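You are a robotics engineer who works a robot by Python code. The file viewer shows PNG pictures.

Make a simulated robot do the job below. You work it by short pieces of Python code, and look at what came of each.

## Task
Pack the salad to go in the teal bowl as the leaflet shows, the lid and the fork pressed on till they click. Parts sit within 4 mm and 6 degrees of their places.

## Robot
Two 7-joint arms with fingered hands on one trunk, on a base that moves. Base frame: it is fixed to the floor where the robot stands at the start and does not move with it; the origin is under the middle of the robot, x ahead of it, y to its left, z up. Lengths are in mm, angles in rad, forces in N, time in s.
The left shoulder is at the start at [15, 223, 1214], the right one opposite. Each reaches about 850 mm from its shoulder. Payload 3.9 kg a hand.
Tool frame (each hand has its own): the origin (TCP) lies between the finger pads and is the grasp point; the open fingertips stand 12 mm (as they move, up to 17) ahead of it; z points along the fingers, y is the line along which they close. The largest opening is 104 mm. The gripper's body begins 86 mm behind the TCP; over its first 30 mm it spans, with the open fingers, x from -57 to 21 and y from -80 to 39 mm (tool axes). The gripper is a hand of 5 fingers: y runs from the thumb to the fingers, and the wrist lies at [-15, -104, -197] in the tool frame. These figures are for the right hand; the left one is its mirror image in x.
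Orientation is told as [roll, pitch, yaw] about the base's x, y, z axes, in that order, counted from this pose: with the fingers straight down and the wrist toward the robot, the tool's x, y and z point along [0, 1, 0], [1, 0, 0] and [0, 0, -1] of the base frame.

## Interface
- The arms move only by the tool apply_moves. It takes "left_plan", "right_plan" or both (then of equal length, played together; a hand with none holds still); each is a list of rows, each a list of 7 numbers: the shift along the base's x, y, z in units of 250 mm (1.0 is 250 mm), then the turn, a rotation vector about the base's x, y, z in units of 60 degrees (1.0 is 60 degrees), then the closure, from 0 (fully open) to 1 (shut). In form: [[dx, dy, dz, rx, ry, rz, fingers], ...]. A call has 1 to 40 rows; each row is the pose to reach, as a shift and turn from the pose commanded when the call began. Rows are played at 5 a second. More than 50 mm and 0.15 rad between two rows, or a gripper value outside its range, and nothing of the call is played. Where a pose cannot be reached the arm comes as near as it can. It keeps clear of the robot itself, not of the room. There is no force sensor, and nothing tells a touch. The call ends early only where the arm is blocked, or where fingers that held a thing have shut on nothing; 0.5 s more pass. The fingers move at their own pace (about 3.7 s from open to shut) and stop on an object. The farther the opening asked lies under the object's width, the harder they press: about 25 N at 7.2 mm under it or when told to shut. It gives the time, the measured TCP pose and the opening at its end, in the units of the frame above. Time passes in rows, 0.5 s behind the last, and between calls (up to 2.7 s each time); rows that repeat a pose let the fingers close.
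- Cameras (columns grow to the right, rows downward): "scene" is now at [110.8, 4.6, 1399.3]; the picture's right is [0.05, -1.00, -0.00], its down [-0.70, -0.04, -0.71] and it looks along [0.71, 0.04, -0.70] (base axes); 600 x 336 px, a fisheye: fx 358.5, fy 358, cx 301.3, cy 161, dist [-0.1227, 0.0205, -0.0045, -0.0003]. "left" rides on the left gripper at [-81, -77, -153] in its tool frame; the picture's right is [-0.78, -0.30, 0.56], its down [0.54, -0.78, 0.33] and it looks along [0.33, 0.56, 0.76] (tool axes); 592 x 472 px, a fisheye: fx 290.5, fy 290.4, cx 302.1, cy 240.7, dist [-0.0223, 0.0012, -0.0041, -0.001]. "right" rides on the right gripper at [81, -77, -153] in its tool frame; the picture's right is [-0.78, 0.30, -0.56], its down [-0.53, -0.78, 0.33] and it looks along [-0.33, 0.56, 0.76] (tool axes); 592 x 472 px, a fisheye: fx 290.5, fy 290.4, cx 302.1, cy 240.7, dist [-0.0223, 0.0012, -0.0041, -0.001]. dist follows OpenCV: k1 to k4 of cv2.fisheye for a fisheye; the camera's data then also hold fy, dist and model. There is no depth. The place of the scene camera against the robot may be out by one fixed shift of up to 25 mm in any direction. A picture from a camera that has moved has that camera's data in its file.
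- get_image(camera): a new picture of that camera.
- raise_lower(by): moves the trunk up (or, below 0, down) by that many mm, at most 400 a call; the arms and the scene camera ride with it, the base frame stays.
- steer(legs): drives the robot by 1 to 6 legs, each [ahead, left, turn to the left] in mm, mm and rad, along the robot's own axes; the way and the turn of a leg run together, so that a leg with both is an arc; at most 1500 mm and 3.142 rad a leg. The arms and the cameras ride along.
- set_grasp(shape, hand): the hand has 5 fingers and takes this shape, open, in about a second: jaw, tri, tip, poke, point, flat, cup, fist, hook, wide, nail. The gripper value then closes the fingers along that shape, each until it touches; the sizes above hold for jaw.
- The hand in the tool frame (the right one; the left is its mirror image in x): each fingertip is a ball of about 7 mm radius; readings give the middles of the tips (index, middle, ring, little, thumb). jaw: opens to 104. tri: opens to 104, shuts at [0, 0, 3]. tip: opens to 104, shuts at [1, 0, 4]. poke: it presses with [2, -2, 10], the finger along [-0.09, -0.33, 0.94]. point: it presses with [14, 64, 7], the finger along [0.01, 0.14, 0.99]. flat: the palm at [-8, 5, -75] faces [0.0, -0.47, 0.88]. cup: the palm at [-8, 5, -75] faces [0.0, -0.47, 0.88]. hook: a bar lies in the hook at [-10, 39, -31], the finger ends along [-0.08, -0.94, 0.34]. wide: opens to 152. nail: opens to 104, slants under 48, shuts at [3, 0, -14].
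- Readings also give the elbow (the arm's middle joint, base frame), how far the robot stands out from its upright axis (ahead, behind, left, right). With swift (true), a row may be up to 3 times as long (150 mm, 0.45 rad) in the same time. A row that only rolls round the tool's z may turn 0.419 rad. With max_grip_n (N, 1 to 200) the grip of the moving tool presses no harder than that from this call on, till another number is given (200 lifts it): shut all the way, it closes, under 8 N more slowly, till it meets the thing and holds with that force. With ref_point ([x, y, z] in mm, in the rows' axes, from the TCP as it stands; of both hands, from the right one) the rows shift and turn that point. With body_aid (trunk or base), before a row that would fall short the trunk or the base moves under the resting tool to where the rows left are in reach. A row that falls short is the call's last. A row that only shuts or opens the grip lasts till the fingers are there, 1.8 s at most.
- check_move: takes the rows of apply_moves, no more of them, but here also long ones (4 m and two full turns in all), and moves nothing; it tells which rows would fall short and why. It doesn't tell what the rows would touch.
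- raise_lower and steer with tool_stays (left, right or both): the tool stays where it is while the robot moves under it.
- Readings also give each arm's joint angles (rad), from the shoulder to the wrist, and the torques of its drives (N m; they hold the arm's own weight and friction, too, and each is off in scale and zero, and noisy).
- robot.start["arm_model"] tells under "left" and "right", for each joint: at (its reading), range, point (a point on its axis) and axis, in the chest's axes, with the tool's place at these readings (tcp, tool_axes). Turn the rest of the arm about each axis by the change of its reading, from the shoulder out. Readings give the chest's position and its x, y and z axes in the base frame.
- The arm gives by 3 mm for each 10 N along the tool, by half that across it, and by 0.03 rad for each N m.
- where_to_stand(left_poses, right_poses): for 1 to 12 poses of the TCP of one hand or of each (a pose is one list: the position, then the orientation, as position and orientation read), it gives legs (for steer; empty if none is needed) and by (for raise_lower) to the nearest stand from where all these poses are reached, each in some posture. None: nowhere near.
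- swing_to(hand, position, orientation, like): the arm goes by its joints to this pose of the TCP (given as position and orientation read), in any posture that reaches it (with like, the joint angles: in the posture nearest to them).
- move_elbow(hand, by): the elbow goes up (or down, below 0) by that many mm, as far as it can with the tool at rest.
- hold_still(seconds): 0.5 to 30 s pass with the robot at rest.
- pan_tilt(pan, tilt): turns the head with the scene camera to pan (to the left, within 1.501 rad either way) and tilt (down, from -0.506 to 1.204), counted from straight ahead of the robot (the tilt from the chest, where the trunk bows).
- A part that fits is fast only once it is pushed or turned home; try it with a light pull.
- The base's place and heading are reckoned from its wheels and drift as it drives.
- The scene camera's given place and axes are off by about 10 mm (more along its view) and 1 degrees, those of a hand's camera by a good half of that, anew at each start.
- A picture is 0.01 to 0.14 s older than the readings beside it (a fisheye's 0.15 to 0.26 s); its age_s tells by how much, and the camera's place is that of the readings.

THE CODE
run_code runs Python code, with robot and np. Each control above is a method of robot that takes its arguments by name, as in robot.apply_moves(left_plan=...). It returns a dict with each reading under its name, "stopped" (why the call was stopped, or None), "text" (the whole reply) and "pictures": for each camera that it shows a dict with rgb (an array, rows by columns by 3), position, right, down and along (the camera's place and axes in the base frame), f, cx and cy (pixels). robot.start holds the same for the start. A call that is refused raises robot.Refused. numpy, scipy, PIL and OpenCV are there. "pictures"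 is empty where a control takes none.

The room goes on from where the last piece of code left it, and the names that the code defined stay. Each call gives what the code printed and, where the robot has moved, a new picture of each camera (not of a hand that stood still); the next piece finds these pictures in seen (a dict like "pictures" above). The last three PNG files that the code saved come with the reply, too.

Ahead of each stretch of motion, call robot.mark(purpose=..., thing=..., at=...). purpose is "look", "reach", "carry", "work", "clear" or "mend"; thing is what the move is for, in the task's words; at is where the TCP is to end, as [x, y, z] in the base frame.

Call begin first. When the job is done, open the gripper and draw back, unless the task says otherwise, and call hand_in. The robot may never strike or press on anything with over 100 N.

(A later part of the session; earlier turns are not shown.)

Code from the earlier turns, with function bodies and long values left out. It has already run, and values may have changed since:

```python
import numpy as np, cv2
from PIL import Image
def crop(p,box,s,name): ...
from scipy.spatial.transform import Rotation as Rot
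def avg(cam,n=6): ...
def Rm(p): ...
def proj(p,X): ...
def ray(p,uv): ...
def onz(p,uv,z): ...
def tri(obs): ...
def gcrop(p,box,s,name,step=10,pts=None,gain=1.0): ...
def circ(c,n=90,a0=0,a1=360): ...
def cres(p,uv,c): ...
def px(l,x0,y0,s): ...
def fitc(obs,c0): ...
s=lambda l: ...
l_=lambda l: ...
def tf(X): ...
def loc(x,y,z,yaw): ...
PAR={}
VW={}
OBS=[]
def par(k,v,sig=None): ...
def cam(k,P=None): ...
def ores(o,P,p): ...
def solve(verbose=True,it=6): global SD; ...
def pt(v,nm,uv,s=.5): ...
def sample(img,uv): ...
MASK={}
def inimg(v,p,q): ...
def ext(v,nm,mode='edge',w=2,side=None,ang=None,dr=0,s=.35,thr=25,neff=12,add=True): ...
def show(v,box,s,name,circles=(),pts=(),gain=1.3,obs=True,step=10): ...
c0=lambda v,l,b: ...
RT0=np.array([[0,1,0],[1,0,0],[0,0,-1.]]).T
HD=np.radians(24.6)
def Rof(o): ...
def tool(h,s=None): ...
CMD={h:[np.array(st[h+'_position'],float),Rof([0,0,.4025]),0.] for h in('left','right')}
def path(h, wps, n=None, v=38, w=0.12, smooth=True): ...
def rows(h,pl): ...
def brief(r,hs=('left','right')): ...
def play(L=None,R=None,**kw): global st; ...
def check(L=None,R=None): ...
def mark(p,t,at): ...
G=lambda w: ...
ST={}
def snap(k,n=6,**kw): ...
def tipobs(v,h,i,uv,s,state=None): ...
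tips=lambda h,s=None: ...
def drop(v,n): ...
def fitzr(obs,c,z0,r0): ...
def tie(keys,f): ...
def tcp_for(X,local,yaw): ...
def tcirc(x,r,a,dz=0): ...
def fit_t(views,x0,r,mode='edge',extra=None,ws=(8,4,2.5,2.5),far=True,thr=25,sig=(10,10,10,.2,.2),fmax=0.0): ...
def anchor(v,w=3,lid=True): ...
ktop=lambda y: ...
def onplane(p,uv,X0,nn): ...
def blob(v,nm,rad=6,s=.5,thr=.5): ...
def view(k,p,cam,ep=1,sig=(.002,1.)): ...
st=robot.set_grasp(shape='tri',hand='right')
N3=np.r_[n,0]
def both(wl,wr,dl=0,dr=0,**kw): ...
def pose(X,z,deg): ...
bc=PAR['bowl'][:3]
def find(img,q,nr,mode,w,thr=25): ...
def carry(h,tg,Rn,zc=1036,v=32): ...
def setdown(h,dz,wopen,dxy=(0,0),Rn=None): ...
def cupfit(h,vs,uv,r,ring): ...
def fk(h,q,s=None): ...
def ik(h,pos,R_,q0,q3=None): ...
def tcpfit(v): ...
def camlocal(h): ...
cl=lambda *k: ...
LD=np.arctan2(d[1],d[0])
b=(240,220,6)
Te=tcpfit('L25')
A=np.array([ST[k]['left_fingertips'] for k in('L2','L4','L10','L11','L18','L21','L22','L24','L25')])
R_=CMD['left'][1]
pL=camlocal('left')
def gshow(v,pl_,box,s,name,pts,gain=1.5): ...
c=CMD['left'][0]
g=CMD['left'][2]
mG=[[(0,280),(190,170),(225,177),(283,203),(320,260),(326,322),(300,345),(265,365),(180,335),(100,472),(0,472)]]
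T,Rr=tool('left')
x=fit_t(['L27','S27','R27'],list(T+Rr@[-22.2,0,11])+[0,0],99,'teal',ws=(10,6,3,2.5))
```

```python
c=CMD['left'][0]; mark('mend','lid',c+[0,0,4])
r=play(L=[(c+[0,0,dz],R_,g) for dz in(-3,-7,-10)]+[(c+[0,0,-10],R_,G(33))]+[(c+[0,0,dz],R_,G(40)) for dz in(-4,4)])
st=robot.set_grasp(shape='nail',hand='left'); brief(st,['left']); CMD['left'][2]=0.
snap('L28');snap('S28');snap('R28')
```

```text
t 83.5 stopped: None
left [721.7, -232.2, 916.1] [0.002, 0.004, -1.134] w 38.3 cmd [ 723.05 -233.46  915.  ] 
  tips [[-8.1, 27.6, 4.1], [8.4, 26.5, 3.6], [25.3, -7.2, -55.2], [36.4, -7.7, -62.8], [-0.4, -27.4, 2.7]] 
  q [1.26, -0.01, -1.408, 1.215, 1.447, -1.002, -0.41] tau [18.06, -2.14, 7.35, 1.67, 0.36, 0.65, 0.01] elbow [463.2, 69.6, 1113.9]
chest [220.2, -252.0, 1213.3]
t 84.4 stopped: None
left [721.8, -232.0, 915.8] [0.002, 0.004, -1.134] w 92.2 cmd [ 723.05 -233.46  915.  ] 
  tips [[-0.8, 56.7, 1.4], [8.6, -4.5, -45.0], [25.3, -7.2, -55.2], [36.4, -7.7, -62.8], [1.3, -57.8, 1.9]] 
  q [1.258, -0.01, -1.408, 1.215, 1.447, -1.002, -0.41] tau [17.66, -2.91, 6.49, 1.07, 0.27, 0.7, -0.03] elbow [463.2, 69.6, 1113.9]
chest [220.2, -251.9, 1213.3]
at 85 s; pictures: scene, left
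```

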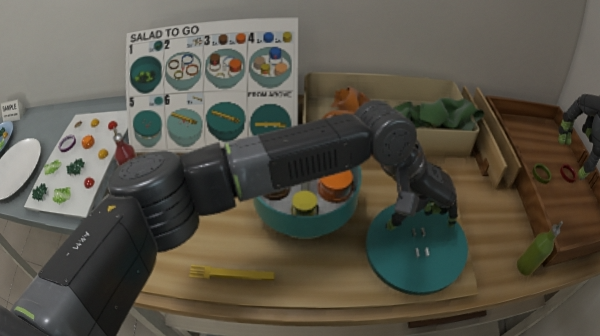

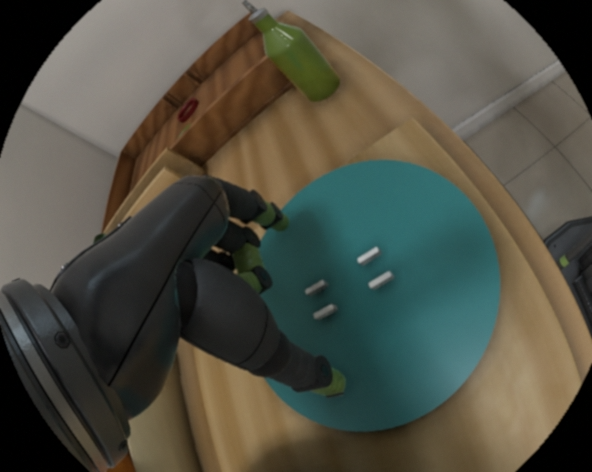

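```python
r=play(L=[(CMD['left'][0]-[0,0,4],R_,G(60)),(CMD['left'][0]-[0,0,4],R_,G(33)),(CMD['left'][0]-[0,0,4],R_,G(33))],max_grip_n=200)
snap('L29');snap('S29');snap('R29')
gshow('L29',pL,(220,200,400,360),6,'a.png',list(np.array(st['left_fingertips'])[[0,1,4]]),2.)
show('S29',(380,170,470,270),9,'b.png',[],tips('left'),gain=2.)
show('R29',(30,150,150,290),7,'c.png',[],tips('left'),gain=1.6)
```

```text
t 86.7 stopped: None
left [721.1, -234.0, 912.3] [0.002, 0.004, -1.134] w 31.8 cmd [ 723.05 -233.46  911.  ] 
  tips [[-1.5, 22.6, -12.6], [9.4, -4.0, -47.2], [25.3, -7.2, -55.2], [35.8, -7.9, -62.1], [-0.5, -24.0, -15.1]] 
  q [1.251, -0.012, -1.412, 1.21, 1.443, -0.997, -0.415] tau [17.81, -2.64, 6.32, 1.13, 0.21, 0.64, -0.05] elbow [462.1, 70.8, 1107.5]
chest [220.2, -251.9, 1213.3]
at 87 s; pictures: scene, left, a.png, b.png, c.png
```

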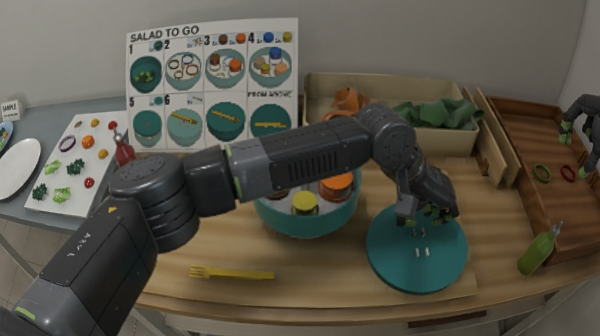

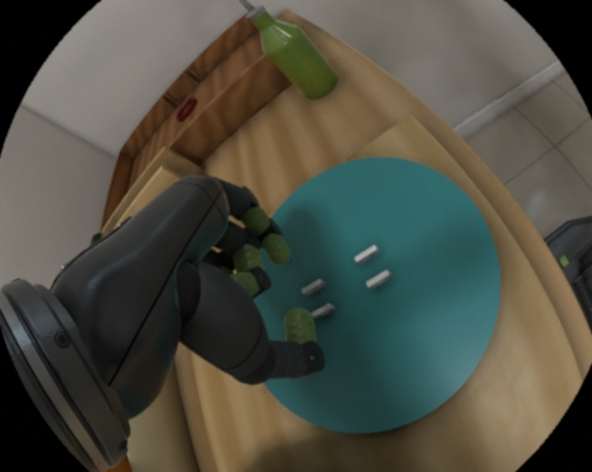

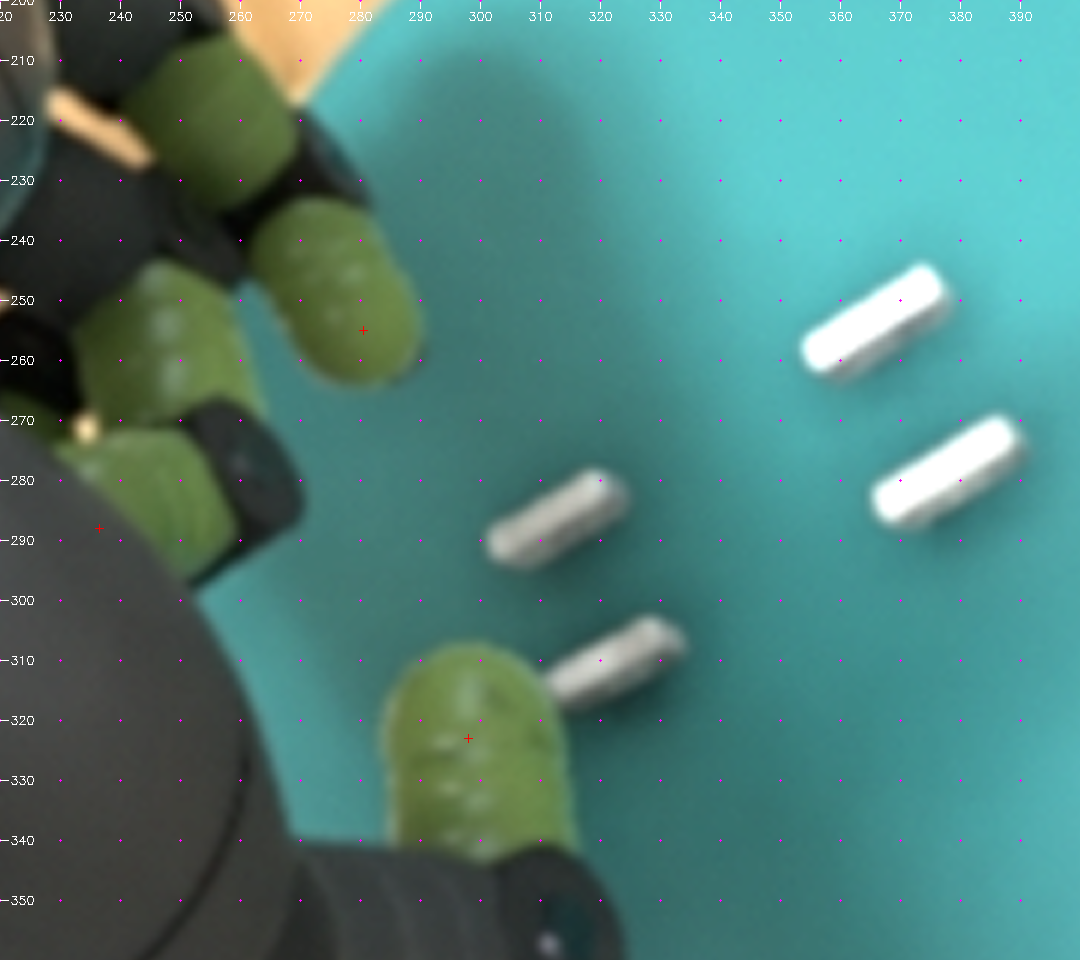

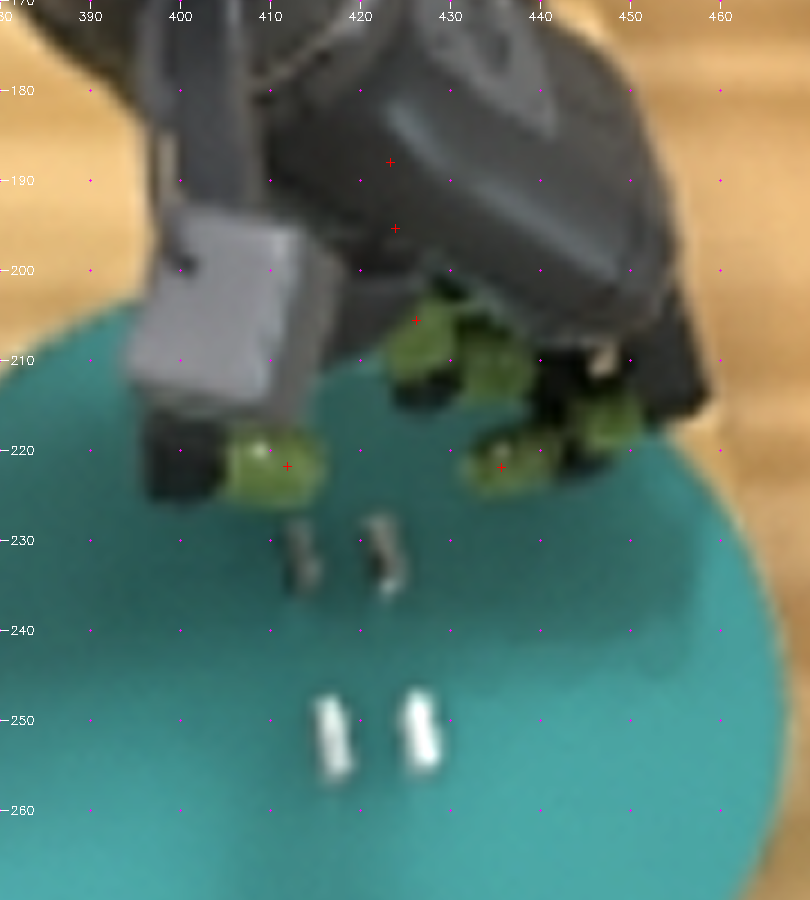

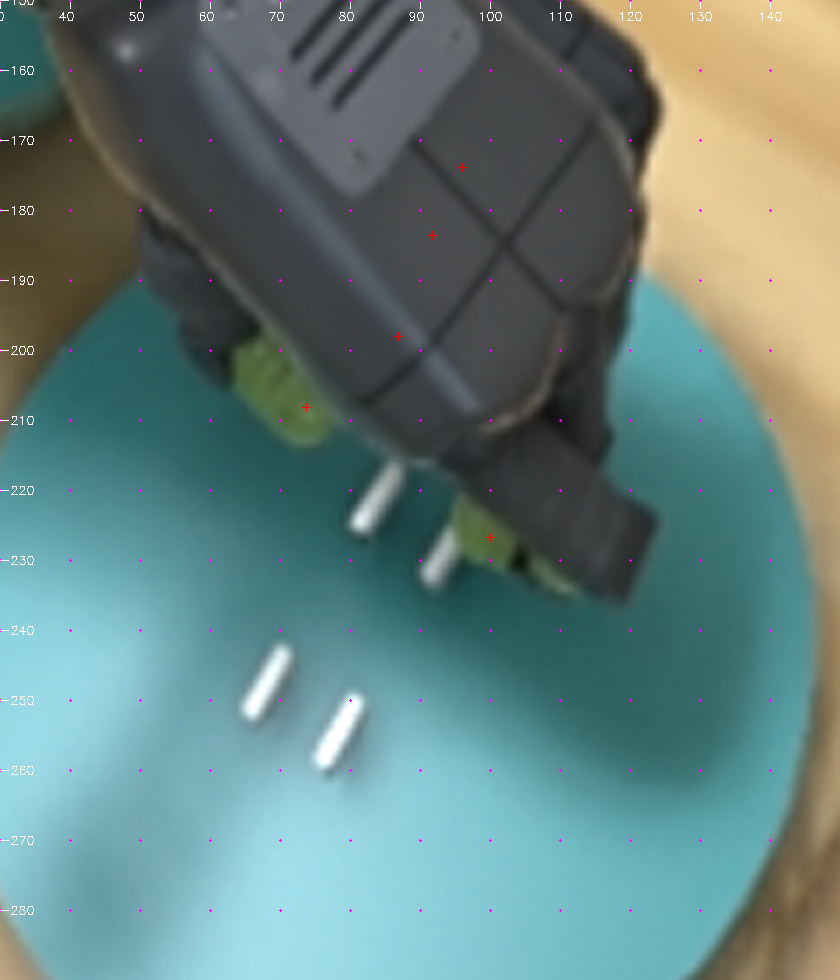

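```python
b=(220,200,6)
MASK['L29']=[[(0,280),(190,170),(225,175),(262,190),(294,255),(275,290),(318,310),(328,365),(310,380),(255,388),(180,335),(100,472),(0,472)]]; MASK['S29']=[[(380,100),(390,225),(460,230),(460,100)],[(100,100),(240,205),(370,172),(370,100)]]; MASK['R29']=[[(30,150),(50,200),(120,240),(125,150)]]
par('lid2',PAR['lid']+[-1,2,0,0]); tie(['lid','lid2'],lambda P:(P['lid'][2:]-P['lid2'][2:])/.05); par('la2',[LD],[.2])
def clipX(c,a,i,j,dz=6.8): return np.array([c[0]+22*i*np.cos(a)-9.5*j*np.sin(a),c[1]+22*i*np.sin(a)+9.5*j*np.cos(a),c[2]+dz])
def clipobs(v,ln,an,i,j,uv,s=.6):
    uv=np.array(uv,float); OBS.append(dict(v=v,t='f',n=[ln,an],uv=uv,s=s,f=lambda P,p:(proj(p,clipX(P[ln],P[an][0],i,j))[0]-uv)/s))
for (i,j),q in {(1,-1):(550,514),(1,1):(603,660),(-1,-1):(872,318),(-1,1):(944,469)}.items(): clipobs('L29','lid2','la2',i,j,px(q,*b))
solve(False,it=3)
for v in('L29','S29','R29'): ext(v,'lid2','teal',side='far',w=3)
solve(['lid2','la2','vL29'],it=3); print(np.degrees(PAR['la2']))
Te=tcpfit('L29'); T,Rr=tool('left'); print(Te,CMD['left'][0]-Te)
gp=clipX(PAR['lid2'],PAR['la2'][0],20/22,0,0); tg=gp-Rr@[-1.2,-.7,-4.5]; print(tg-Te)
c=CMD['left'][0]+tg-Te; mark('mend','lid',tg)
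r=play(L=[(c+[0,0,dz],R_,G(33)) for dz in(23,15,8,4,1.5,0)])
snap('L30',4); gshow('L30',pL,(220,200,400,360),5,'a.png',list(np.array(st['left_fingertips'])[[0,1,4]]),2.)
```

```text
lid2 [ 701.22 -240.53  887.5    98.99] +- [0.89 0.83 0.83 0.14]
la2 [0.43] +- [0.01]
vL29 [ 0.41 -0.04 -0.37 -0.45 -0.01  0.03] +- [1.76 1.81 1.91 0.7  0.75 0.57]
[24.8]
[ 721.39 -233.1   911.65] [ 1.66 -0.36 -0.65]
[ -0.63   0.86 -28.65]
t 88.2 stopped: None
left [721.1, -230.8, 883.6] [0.002, 0.004, -1.134] w 32.2 cmd [ 722.42 -232.6   882.35] 
  tips [[-1.7, 23.2, -14.4], [9.4, -4.0, -47.2], [25.3, -7.2, -55.2], [35.8, -7.9, -62.1], [-0.5, -24.0, -15.1]] 
  q [1.203, -0.016, -1.426, 1.18, 1.422, -0.96, -0.45] tau [17.27, -3.86, 6.33, 1.58, 0.31, 0.79, -0.08] elbow [458.0, 68.7, 1095.6]
chest [220.2, -251.9, 1213.3]
at 88 s; pictures: scene, left, a.png
```

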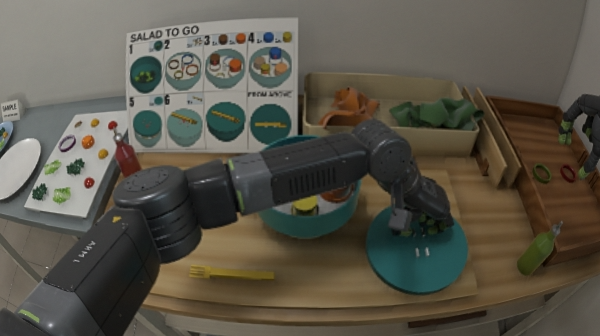

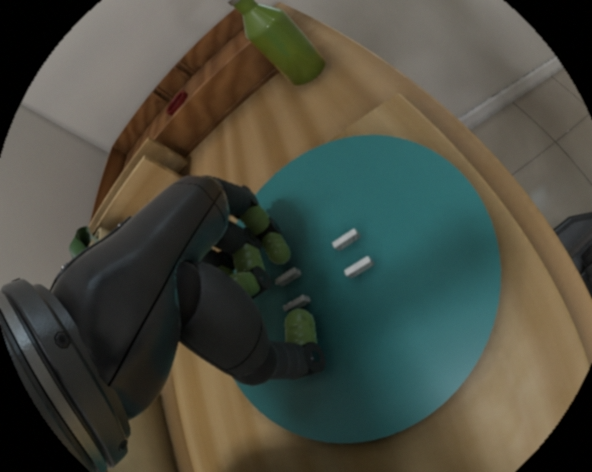

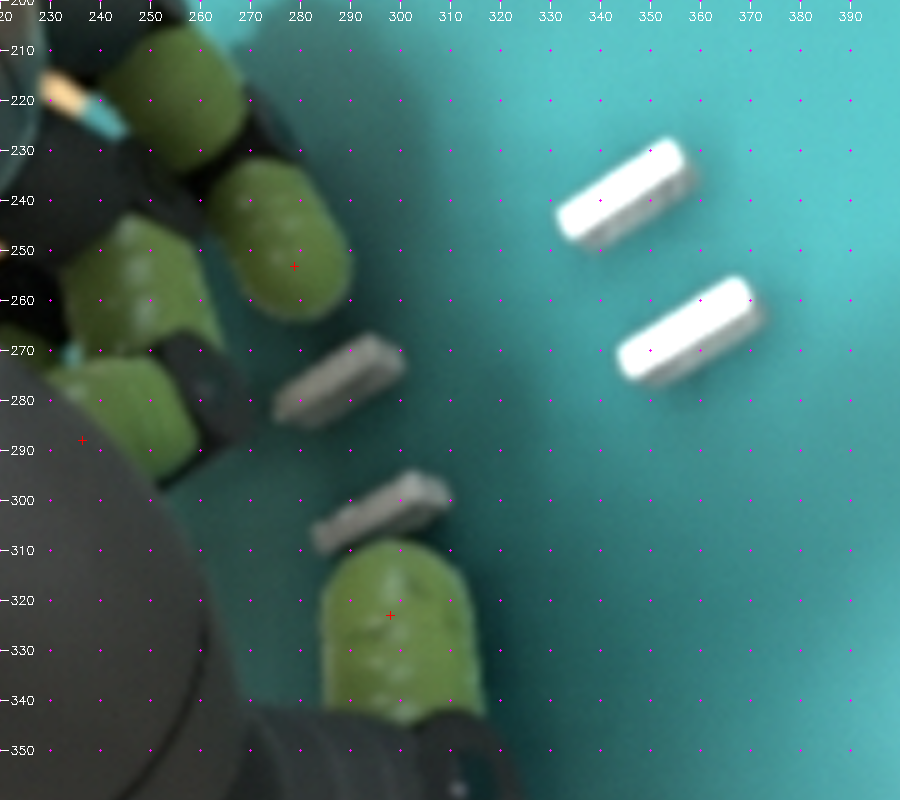

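```python
c=CMD['left'][0]
r=play(L=[(c+[0,0,dz],R_,G(33)) for dz in(-2,-4)])
tq=r['left_joint torques'][5]
if tq<0.42:
    r=play(L=[(CMD['left'][0],R_,G(12))],max_grip_n=9)
snap('L31',4); gshow('L31',pL,(220,200,400,360),5,'a.png',list(np.array(st['left_fingertips'])[[0,1,4]]),2.)
```

```text
t 89.0 stopped: None
left [719.3, -232.4, 879.8] [0.002, 0.002, -1.132] w 32.2 cmd [ 722.42 -232.6   878.35] 
  tips [[-1.7, 23.2, -14.4], [9.4, -4.0, -47.2], [25.3, -7.2, -55.2], [35.8, -7.9, -62.1], [-0.5, -24.0, -15.1]] 
  q [1.196, -0.019, -1.428, 1.173, 1.421, -0.955, -0.456] tau [15.83, -2.75, 5.67, 2.02, 0.19, 0.48, -0.1] elbow [458.3, 65.9, 1094.2]
chest [220.0, -251.8, 1213.4]
at 89 s; pictures: scene, left, a.png
```

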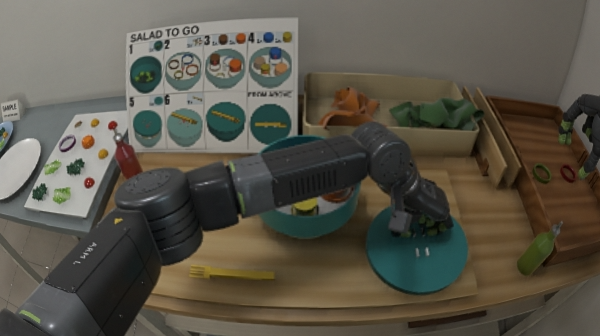

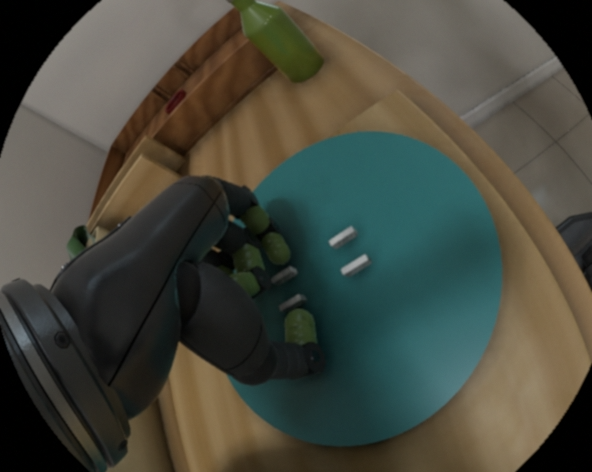

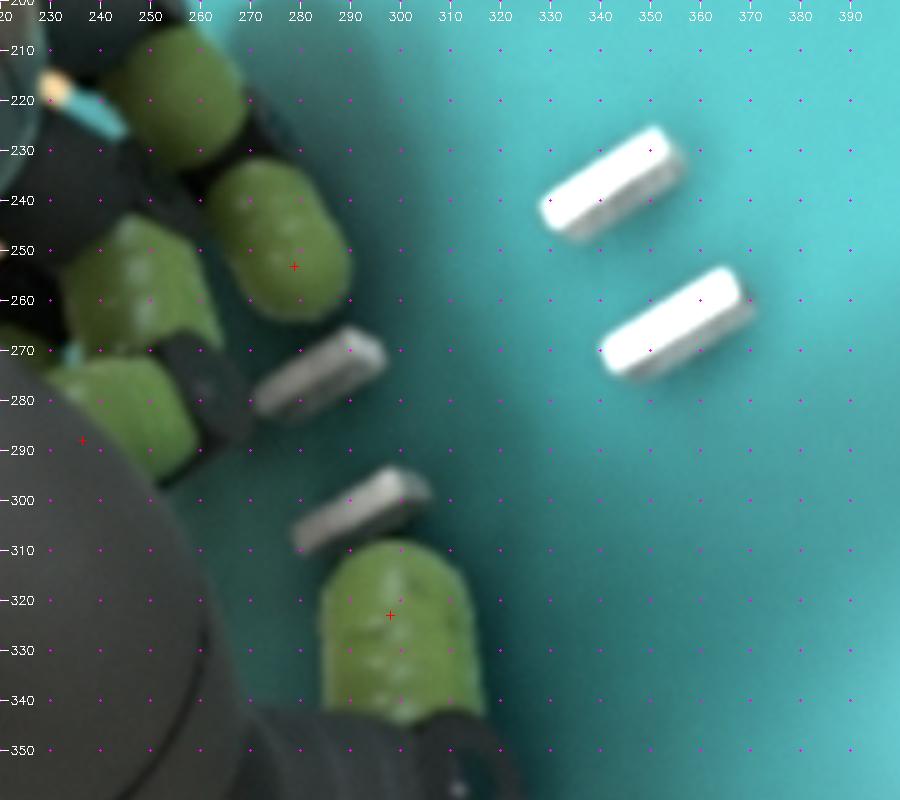

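```python
c=CMD['left'][0]-[0,0,1.2]
r=play(L=[(c,R_,G(33)),(c,R_,G(10))],max_grip_n=10)
snap('L32',4); gshow('L32',pL,(220,200,400,360),5,'a.png',list(np.array(st['left_fingertips'])[[0,1,4]]),2.)
```

```text
t 90.3 stopped: None
left [719.1, -232.4, 878.7] [0.002, 0.002, -1.134] w 20.8 cmd [ 722.42 -232.6   877.15] 
  tips [[-2.7, 17.2, -15.0], [8.8, -3.8, -53.1], [25.0, -6.4, -60.6], [36.0, -7.6, -66.8], [-1.7, -15.9, -16.2]] 
  q [1.194, -0.016, -1.428, 1.176, 1.419, -0.953, -0.456] tau [16.16, -2.76, 5.04, 1.51, -0.03, 0.17, -0.01] elbow [458.9, 67.0, 1091.8]
chest [219.8, -251.9, 1213.3]
at 90 s; pictures: scene, left, a.png
```

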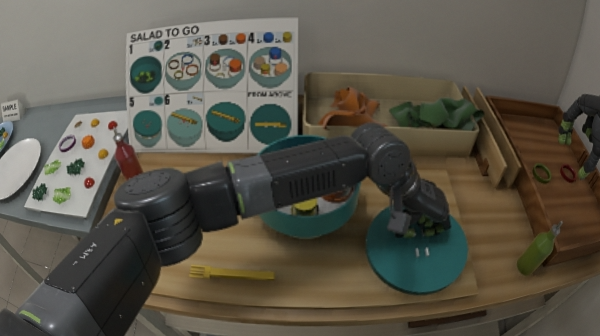

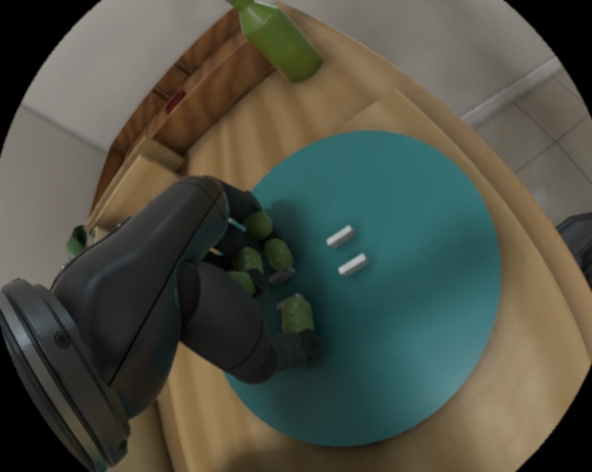

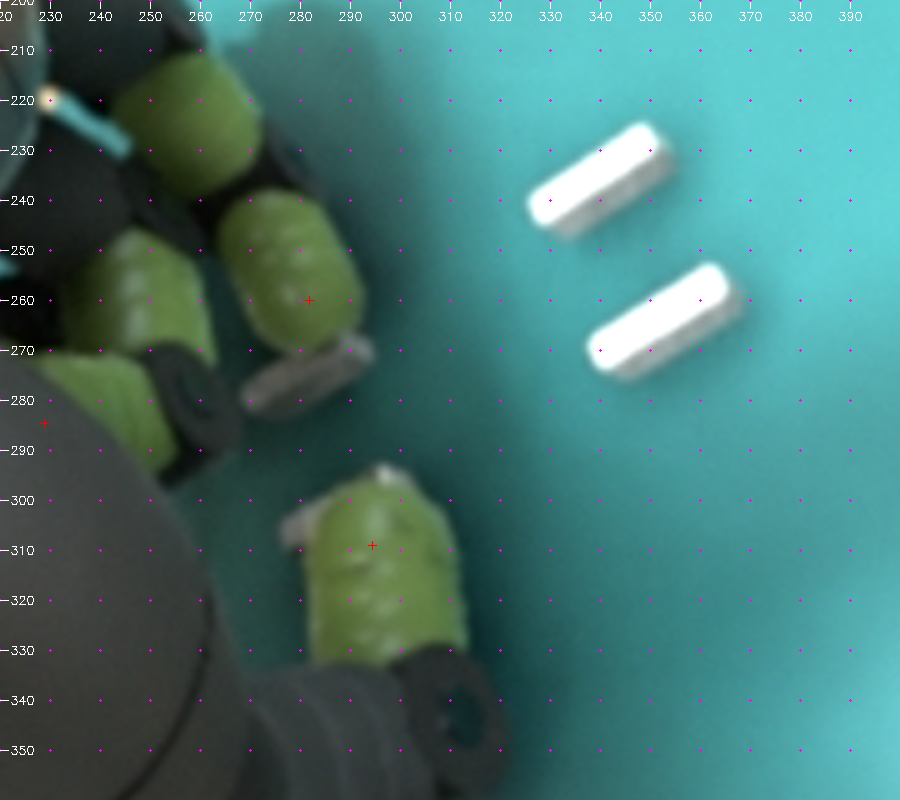

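```python
c=CMD['left'][0]; g=CMD['left'][2]; mark('carry','lid',c+[0,0,14])
r=play(L=[(c+[0,0,dz],R_,g) for dz in(2,6,11,14)])
snap('L33');snap('S33');snap('R33')
for k in 'LSR': MASK[k+'33']=MASK[k+'29']
T,Rr=tool('left')
x=fit_t(['L33','S33','R33'],list(PAR['lid2'][:3]+[0,0,7])+[0,0],99,'teal',ws=(10,6,3,2.5)); print((x[:3]-T)@Rr)
gshow('L33',pL,(220,200,400,360),5,'a.png',list(np.array(st['left_fingertips'])[[0,1,4]]),2.)
```

```text
t 91.7 stopped: None
left [718.9, -231.3, 889.5] [0.002, 0.004, -1.132] w 18.2 cmd [ 722.42 -232.6   891.15] 
  tips [[-3.1, 16.8, -14.0], [9.4, -2.9, -58.9], [25.4, -4.4, -66.0], [36.0, -5.3, -68.8], [-1.6, -17.6, -14.7]] 
  q [1.225, -0.01, -1.44, 1.196, 1.44, -0.958, -0.433] tau [18.26, -3.47, 7.04, 1.99, 0.3, 0.69, -0.01] elbow [458.9, 68.7, 1098.5]
chest [220.4, -251.9, 1213.1]
fit [ 701.93 -239.38  896.34] tilt deg [ 2.03 -4.8 ] med px 0.20080784754090555 [113, 45, 78]
[-18.78   0.08  -6.87]
at 92 s; pictures: scene, left, a.png
```

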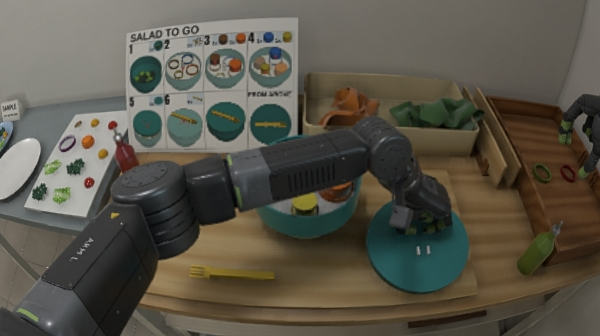

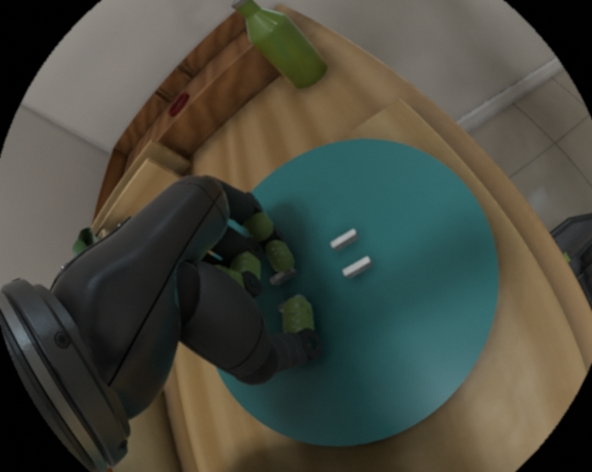

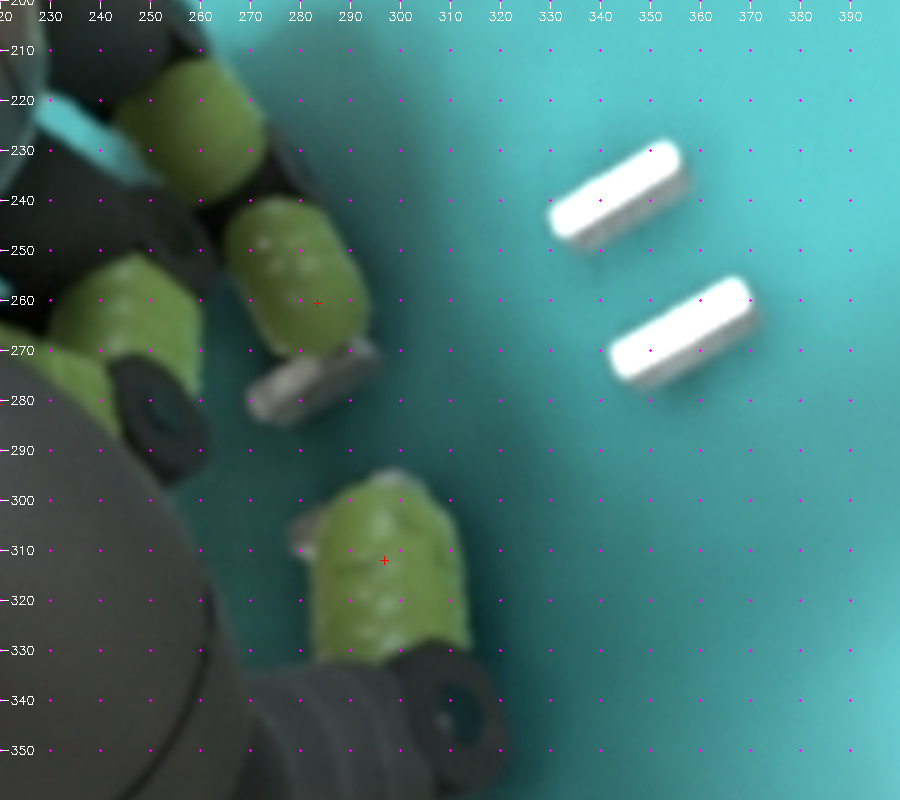

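```python
PV=np.array([-2.3,0,-14.4])
def pivot(): return CMD['left'][0]+CMD['left'][1].as_matrix()@RT0@PV
def frompv(P_,R_2,g): return (P_-R_2.as_matrix()@RT0@PV,R_2,g)
def ease(n_): 
    v=np.minimum(1,np.minimum(np.arange(n_)+1,n_-np.arange(n_))/2.5); return np.cumsum(v)/v.sum()
P0=pivot(); ax=-(CMD['left'][1].as_matrix()@RT0)[:,1]; print(ax)
pl=[frompv(P0+u*(np.array([0,0,30])-8*N3),Rot.from_rotvec(ax*np.radians(22)*u)*CMD['left'][1],g) for u in ease(8)]
q,e_=ik('left',pl[-1][0],pl[-1][1],np.array(st['left_joint angles'])); print(q,e_,fk('left',q)[2][3:6])
tx=robot.check_move(left_plan=rows('left',pl))['text']; print(tx)
if tx.startswith('every'):
    mark('carry','lid',pl[-1][0]); r=play(L=pl); snap('L34');snap('S34');snap('R34')
    gshow('L34',pL,(200,200,400,360),5,'a.png',list(np.array(st['left_fingertips'])[[0,1,4]]),2.)
```

```text
[-0.42  0.91 -0.  ]
[ 1.23 -0.15 -1.26  0.82  1.74 -1.26 -0.61] 0.00826031294938873 [array([ 473.09,   25.21, 1106.17]), array([ 566.26,   -6.57, 1097.22]), array([ 745.96, -106.51, 1098.61])]
every row is in reach
left fingertips at the last pose, as now bent (base frame): [[717.0, -252.0, 935.0], [735.0, -222.0, 973.0], [750.0, -214.0, 973.0], [761.0, -208.0, 972.0], [704.0, -221.0, 936.0]]
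t 93.7 stopped: None
left [707.7, -237.0, 921.4] [-0.383, 0.003, -1.139] w 18.3 cmd [ 710.1  -238.27  921.33] 
  tips [[-3.1, 16.8, -14.0], [9.4, -2.9, -58.9], [25.4, -4.4, -66.0], [36.0, -5.3, -68.8], [-1.6, -17.6, -14.7]] 
  q [1.311, -0.112, -1.459, 0.859, 1.951, -1.162, -0.616] tau [18.78, -3.6, 6.04, 0.74, 0.75, 0.27, 0.03] elbow [477.1, 40.4, 1126.6]
chest [220.5, -251.0, 1214.8]
at 94 s; pictures: scene, left, a.png
```

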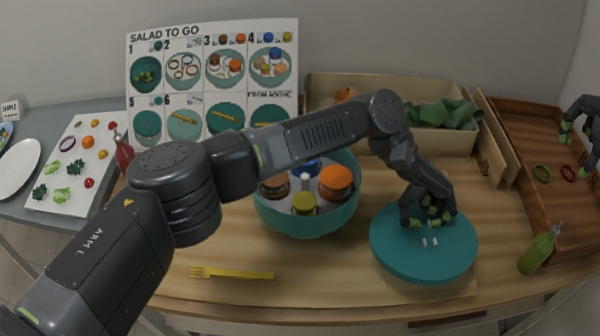

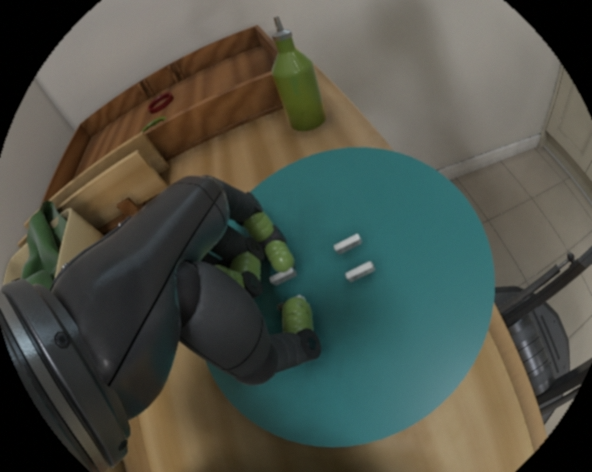

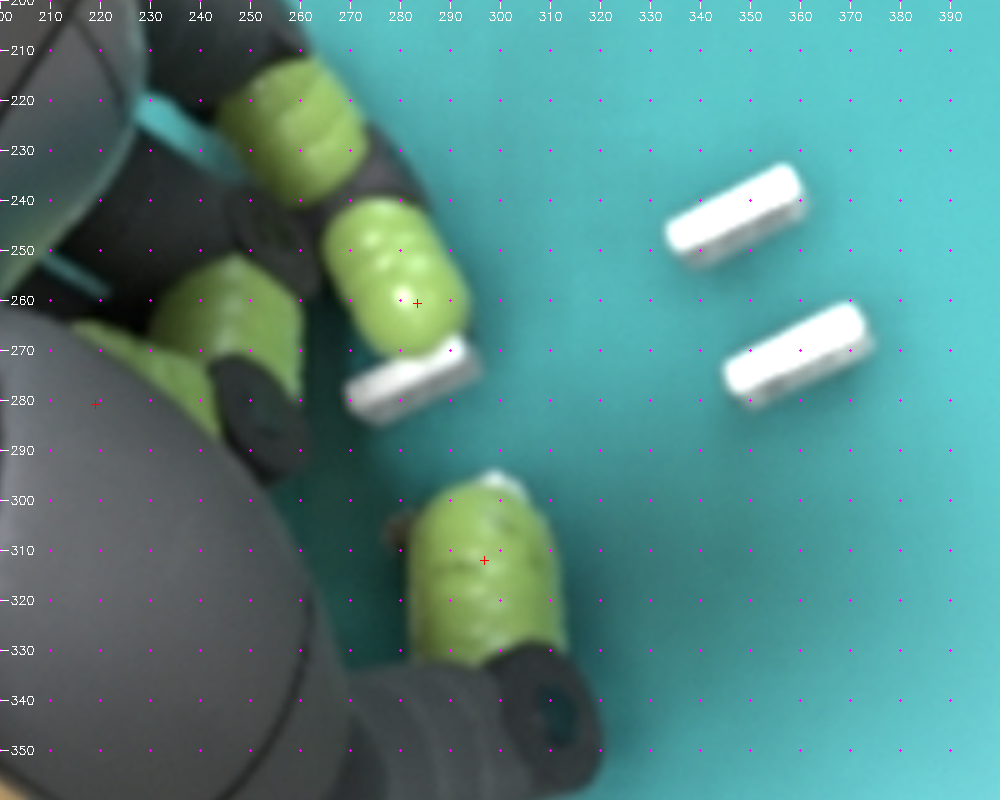

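```python
def lidR(x): return (Rot.from_rotvec([x[3],x[4],0])*Rot.from_rotvec([0,0,x[5]]))
def clipsW(x): return lidR(x).apply([[22*i,9.5*j,6.8] for i in(1,-1) for j in(-1,1)])+x[:3]
def blobuv(p,q,rad,thr=.6):
    im=p['rgb'][...,0].astype(float); yy,xx=np.mgrid[:im.shape[0],:im.shape[1]]
    for i in range(4):
        m=np.hypot(xx-q[0],yy-q[1])<rad; lo=np.median(im[m]); hi=im[m].max(); w=np.clip(im-(lo+thr*(hi-lo)),0,None)*m; q=np.array([(w*xx).sum(),(w*yy).sum()])/w.sum()
    return q
def lidfit(vs,x0,ws=(10,6,3,2.5),uvs=((346,242),(358,270))):
    x=fit_t(vs,x0,99,'teal',ws=ws); p=cam(vs[0]); nn=Rot.from_rotvec([x[3],x[4],0]).apply([0,0,1])
    uv=[blobuv(p,np.array(q,float),16) for q in uvs]; X=onplane(p,uv,x[:3]+6.8*nn,nn); l=Rot.from_rotvec([x[3],x[4],0]).inv().apply(X-x[:3])
    a=np.arctan2(-l.mean(0)[1],-l.mean(0)[0]); dd=l[1]-l[0]; print('clips uv',np.round(uv,1).tolist(),'dist',np.linalg.norm(l.mean(0)),'angle',np.degrees(a),np.degrees(np.arctan2(-dd[0],dd[1])))
    x=np.r_[x,a]; T,Rr=tool('left'); print('normal in tool',nn@Rr,'pivot angle',np.degrees(np.arcsin(-(nn@Rr)[0])),'pivot over lid',(T+Rr@PV-x[:3])@nn,'centre local',(x[:3]-T)@Rr)
    return x
for k in 'LSR': MASK[k+'34']=MASK[k+'29']
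T,Rr=tool('left'); rv=ax*np.radians(10)
x34=lidfit(['L34','S34','R34'],list(T+Rr@[-19,0,-4])+list(rv[:2]))
show('S34',(350,160,500,310),6,'a.png',[],list(tcirc(x34,99,np.linspace(0,6.28,30))),gain=1.5,step=0)
```

```text
fit [ 693.26 -243.43  931.71] tilt deg [-4.98 10.34] med px 0.14021729190506024 [114, 45, 65]
clips uv [[347.6, 241.3], [359.8, 269.1]] dist 23.909922314937557 angle 24.0415911651368 23.64837312242554
normal in tool [-0.18 -0.01 -0.98] pivot angle 10.469678130371497 pivot over lid 7.621357897141374 centre local [-18.52  -0.23  -3.65]
at 94 s; pictures: a.png
```

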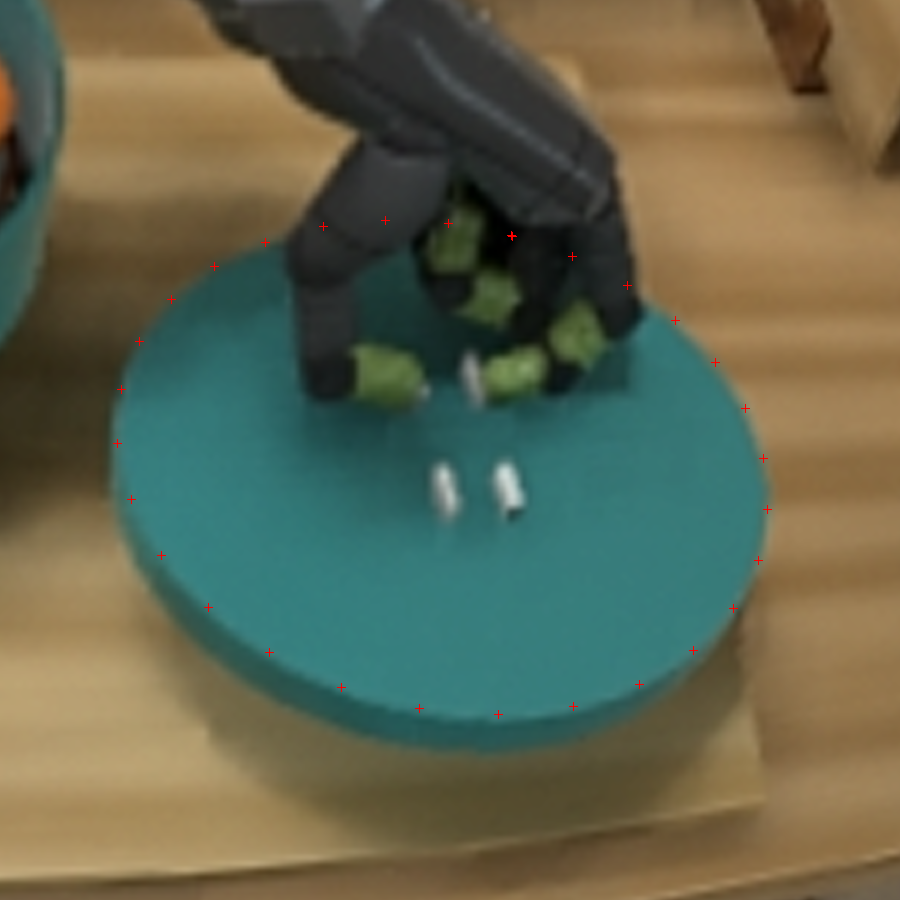

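```python
p,_=avg('left',3); now=np.array([blobuv(p,np.array(q),16) for q in([347.6,241.3],[359.8,269.1])]); print(now)
def lidplan(x,Te,cents,rots):
    # lid centres and extra world rotations -> commanded hand poses
    off=CMD['left'][0]-Te; return [(np.array(c_)+dR.apply(Te-x[:3])+off,dR*CMD['left'][1],CMD['left'][2]) for c_,dR in zip(cents,rots)]
W=np.array([x34[:3],[693,-238,1018],[*PAR['bowl'][:2],1022],[*PAR['bowl'][:2],1006]]); s=np.r_[0,np.cumsum(np.linalg.norm(np.diff(W,axis=0),axis=1)*[1.15,1,2])]
N_=19; v=np.minimum(1,np.minimum(np.arange(N_)+1,N_-np.arange(N_))/3.5); U=np.cumsum(v)/v.sum()
f=lambda a:np.array([np.interp(a,s,W[:,j]) for j in range(3)]).T
cents=[f(u*s[-1]+np.linspace(-1,1,9)*min(25,u*s[-1],(1-u)*s[-1])).mean(0) for u in U]
rots=[Rot.from_rotvec([0,0,(HD+np.pi/2-x34[5])*u])*Rot.from_rotvec(-np.r_[x34[3:5],0]*min(1,u*3)) for u in U]
pl=lidplan(x34,tcpfit('L34')*.5+.5*tool('left')[0],cents,rots)
print(np.array([[np.hypot(*(c_-bc)[:2])-193,c_[2]-12-980] for c_ in cents]).T.round())
tx=robot.check_move(left_plan=rows('left',pl))['text']; print(tx)
if tx.startswith('every') and np.abs(now-[[347.6,241.3],[359.8,269.1]]).max()<.7:
    mark('carry','lid',pl[-1][0]); r=play(L=pl); snap('L35');snap('S35',8);snap('R35',8)
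    gshow('L35',pL,(200,200,400,360),4,'a.png',list(np.array(st['left_fingertips'])[[0,1,4]]),2.)
    show('S35',(230,100,390,250),6,'b.png',['bowl'],gain=1.7)
    show('R35',(0,20,130,190),6,'c.png',['bowl'],gain=1.5)
```

```text
[[347.63 241.24]
 [359.83 269.13]]
[[  33.   33.   32.   31.   29.   21.    5.  -17.  -38.  -60.  -81. -103. -124. -146. -167. -184. -192. -192. -192.]
 [ -55.  -44.  -28.  -10.    9.   21.   26.   27.   27.   28.   28.   28.   29.   29.   30.   27.   23.   17.   14.]]
every row is in reach
left fingertips at the last pose, as now bent (base frame): [[704.0, 6.0, 1013.0], [677.0, 16.0, 1055.0], [669.0, 31.0, 1059.0], [663.0, 42.0, 1061.0], [673.0, -7.0, 1014.0]]
t 98.0 stopped: None
left [686.1, -1.3, 1000.2] [-0.178, 0.008, 0.441] w 18.3 cmd [690.31  -1.51 998.96] 
  tips [[-3.1, 16.8, -14.0], [9.4, -2.9, -58.9], [25.4, -4.4, -66.0], [36.0, -5.3, -68.8], [-1.6, -17.6, -14.7]] 
  q [1.7, 0.548, -1.775, 1.885, 0.972, -1.169, 1.611] tau [16.58, -0.77, 8.0, -1.38, -0.89, 0.25, 0.0] elbow [369.9, 227.3, 1242.7]
chest [220.2, -249.3, 1213.0]
at 98 s; pictures: scene, left, a.png, b.png, c.png
```

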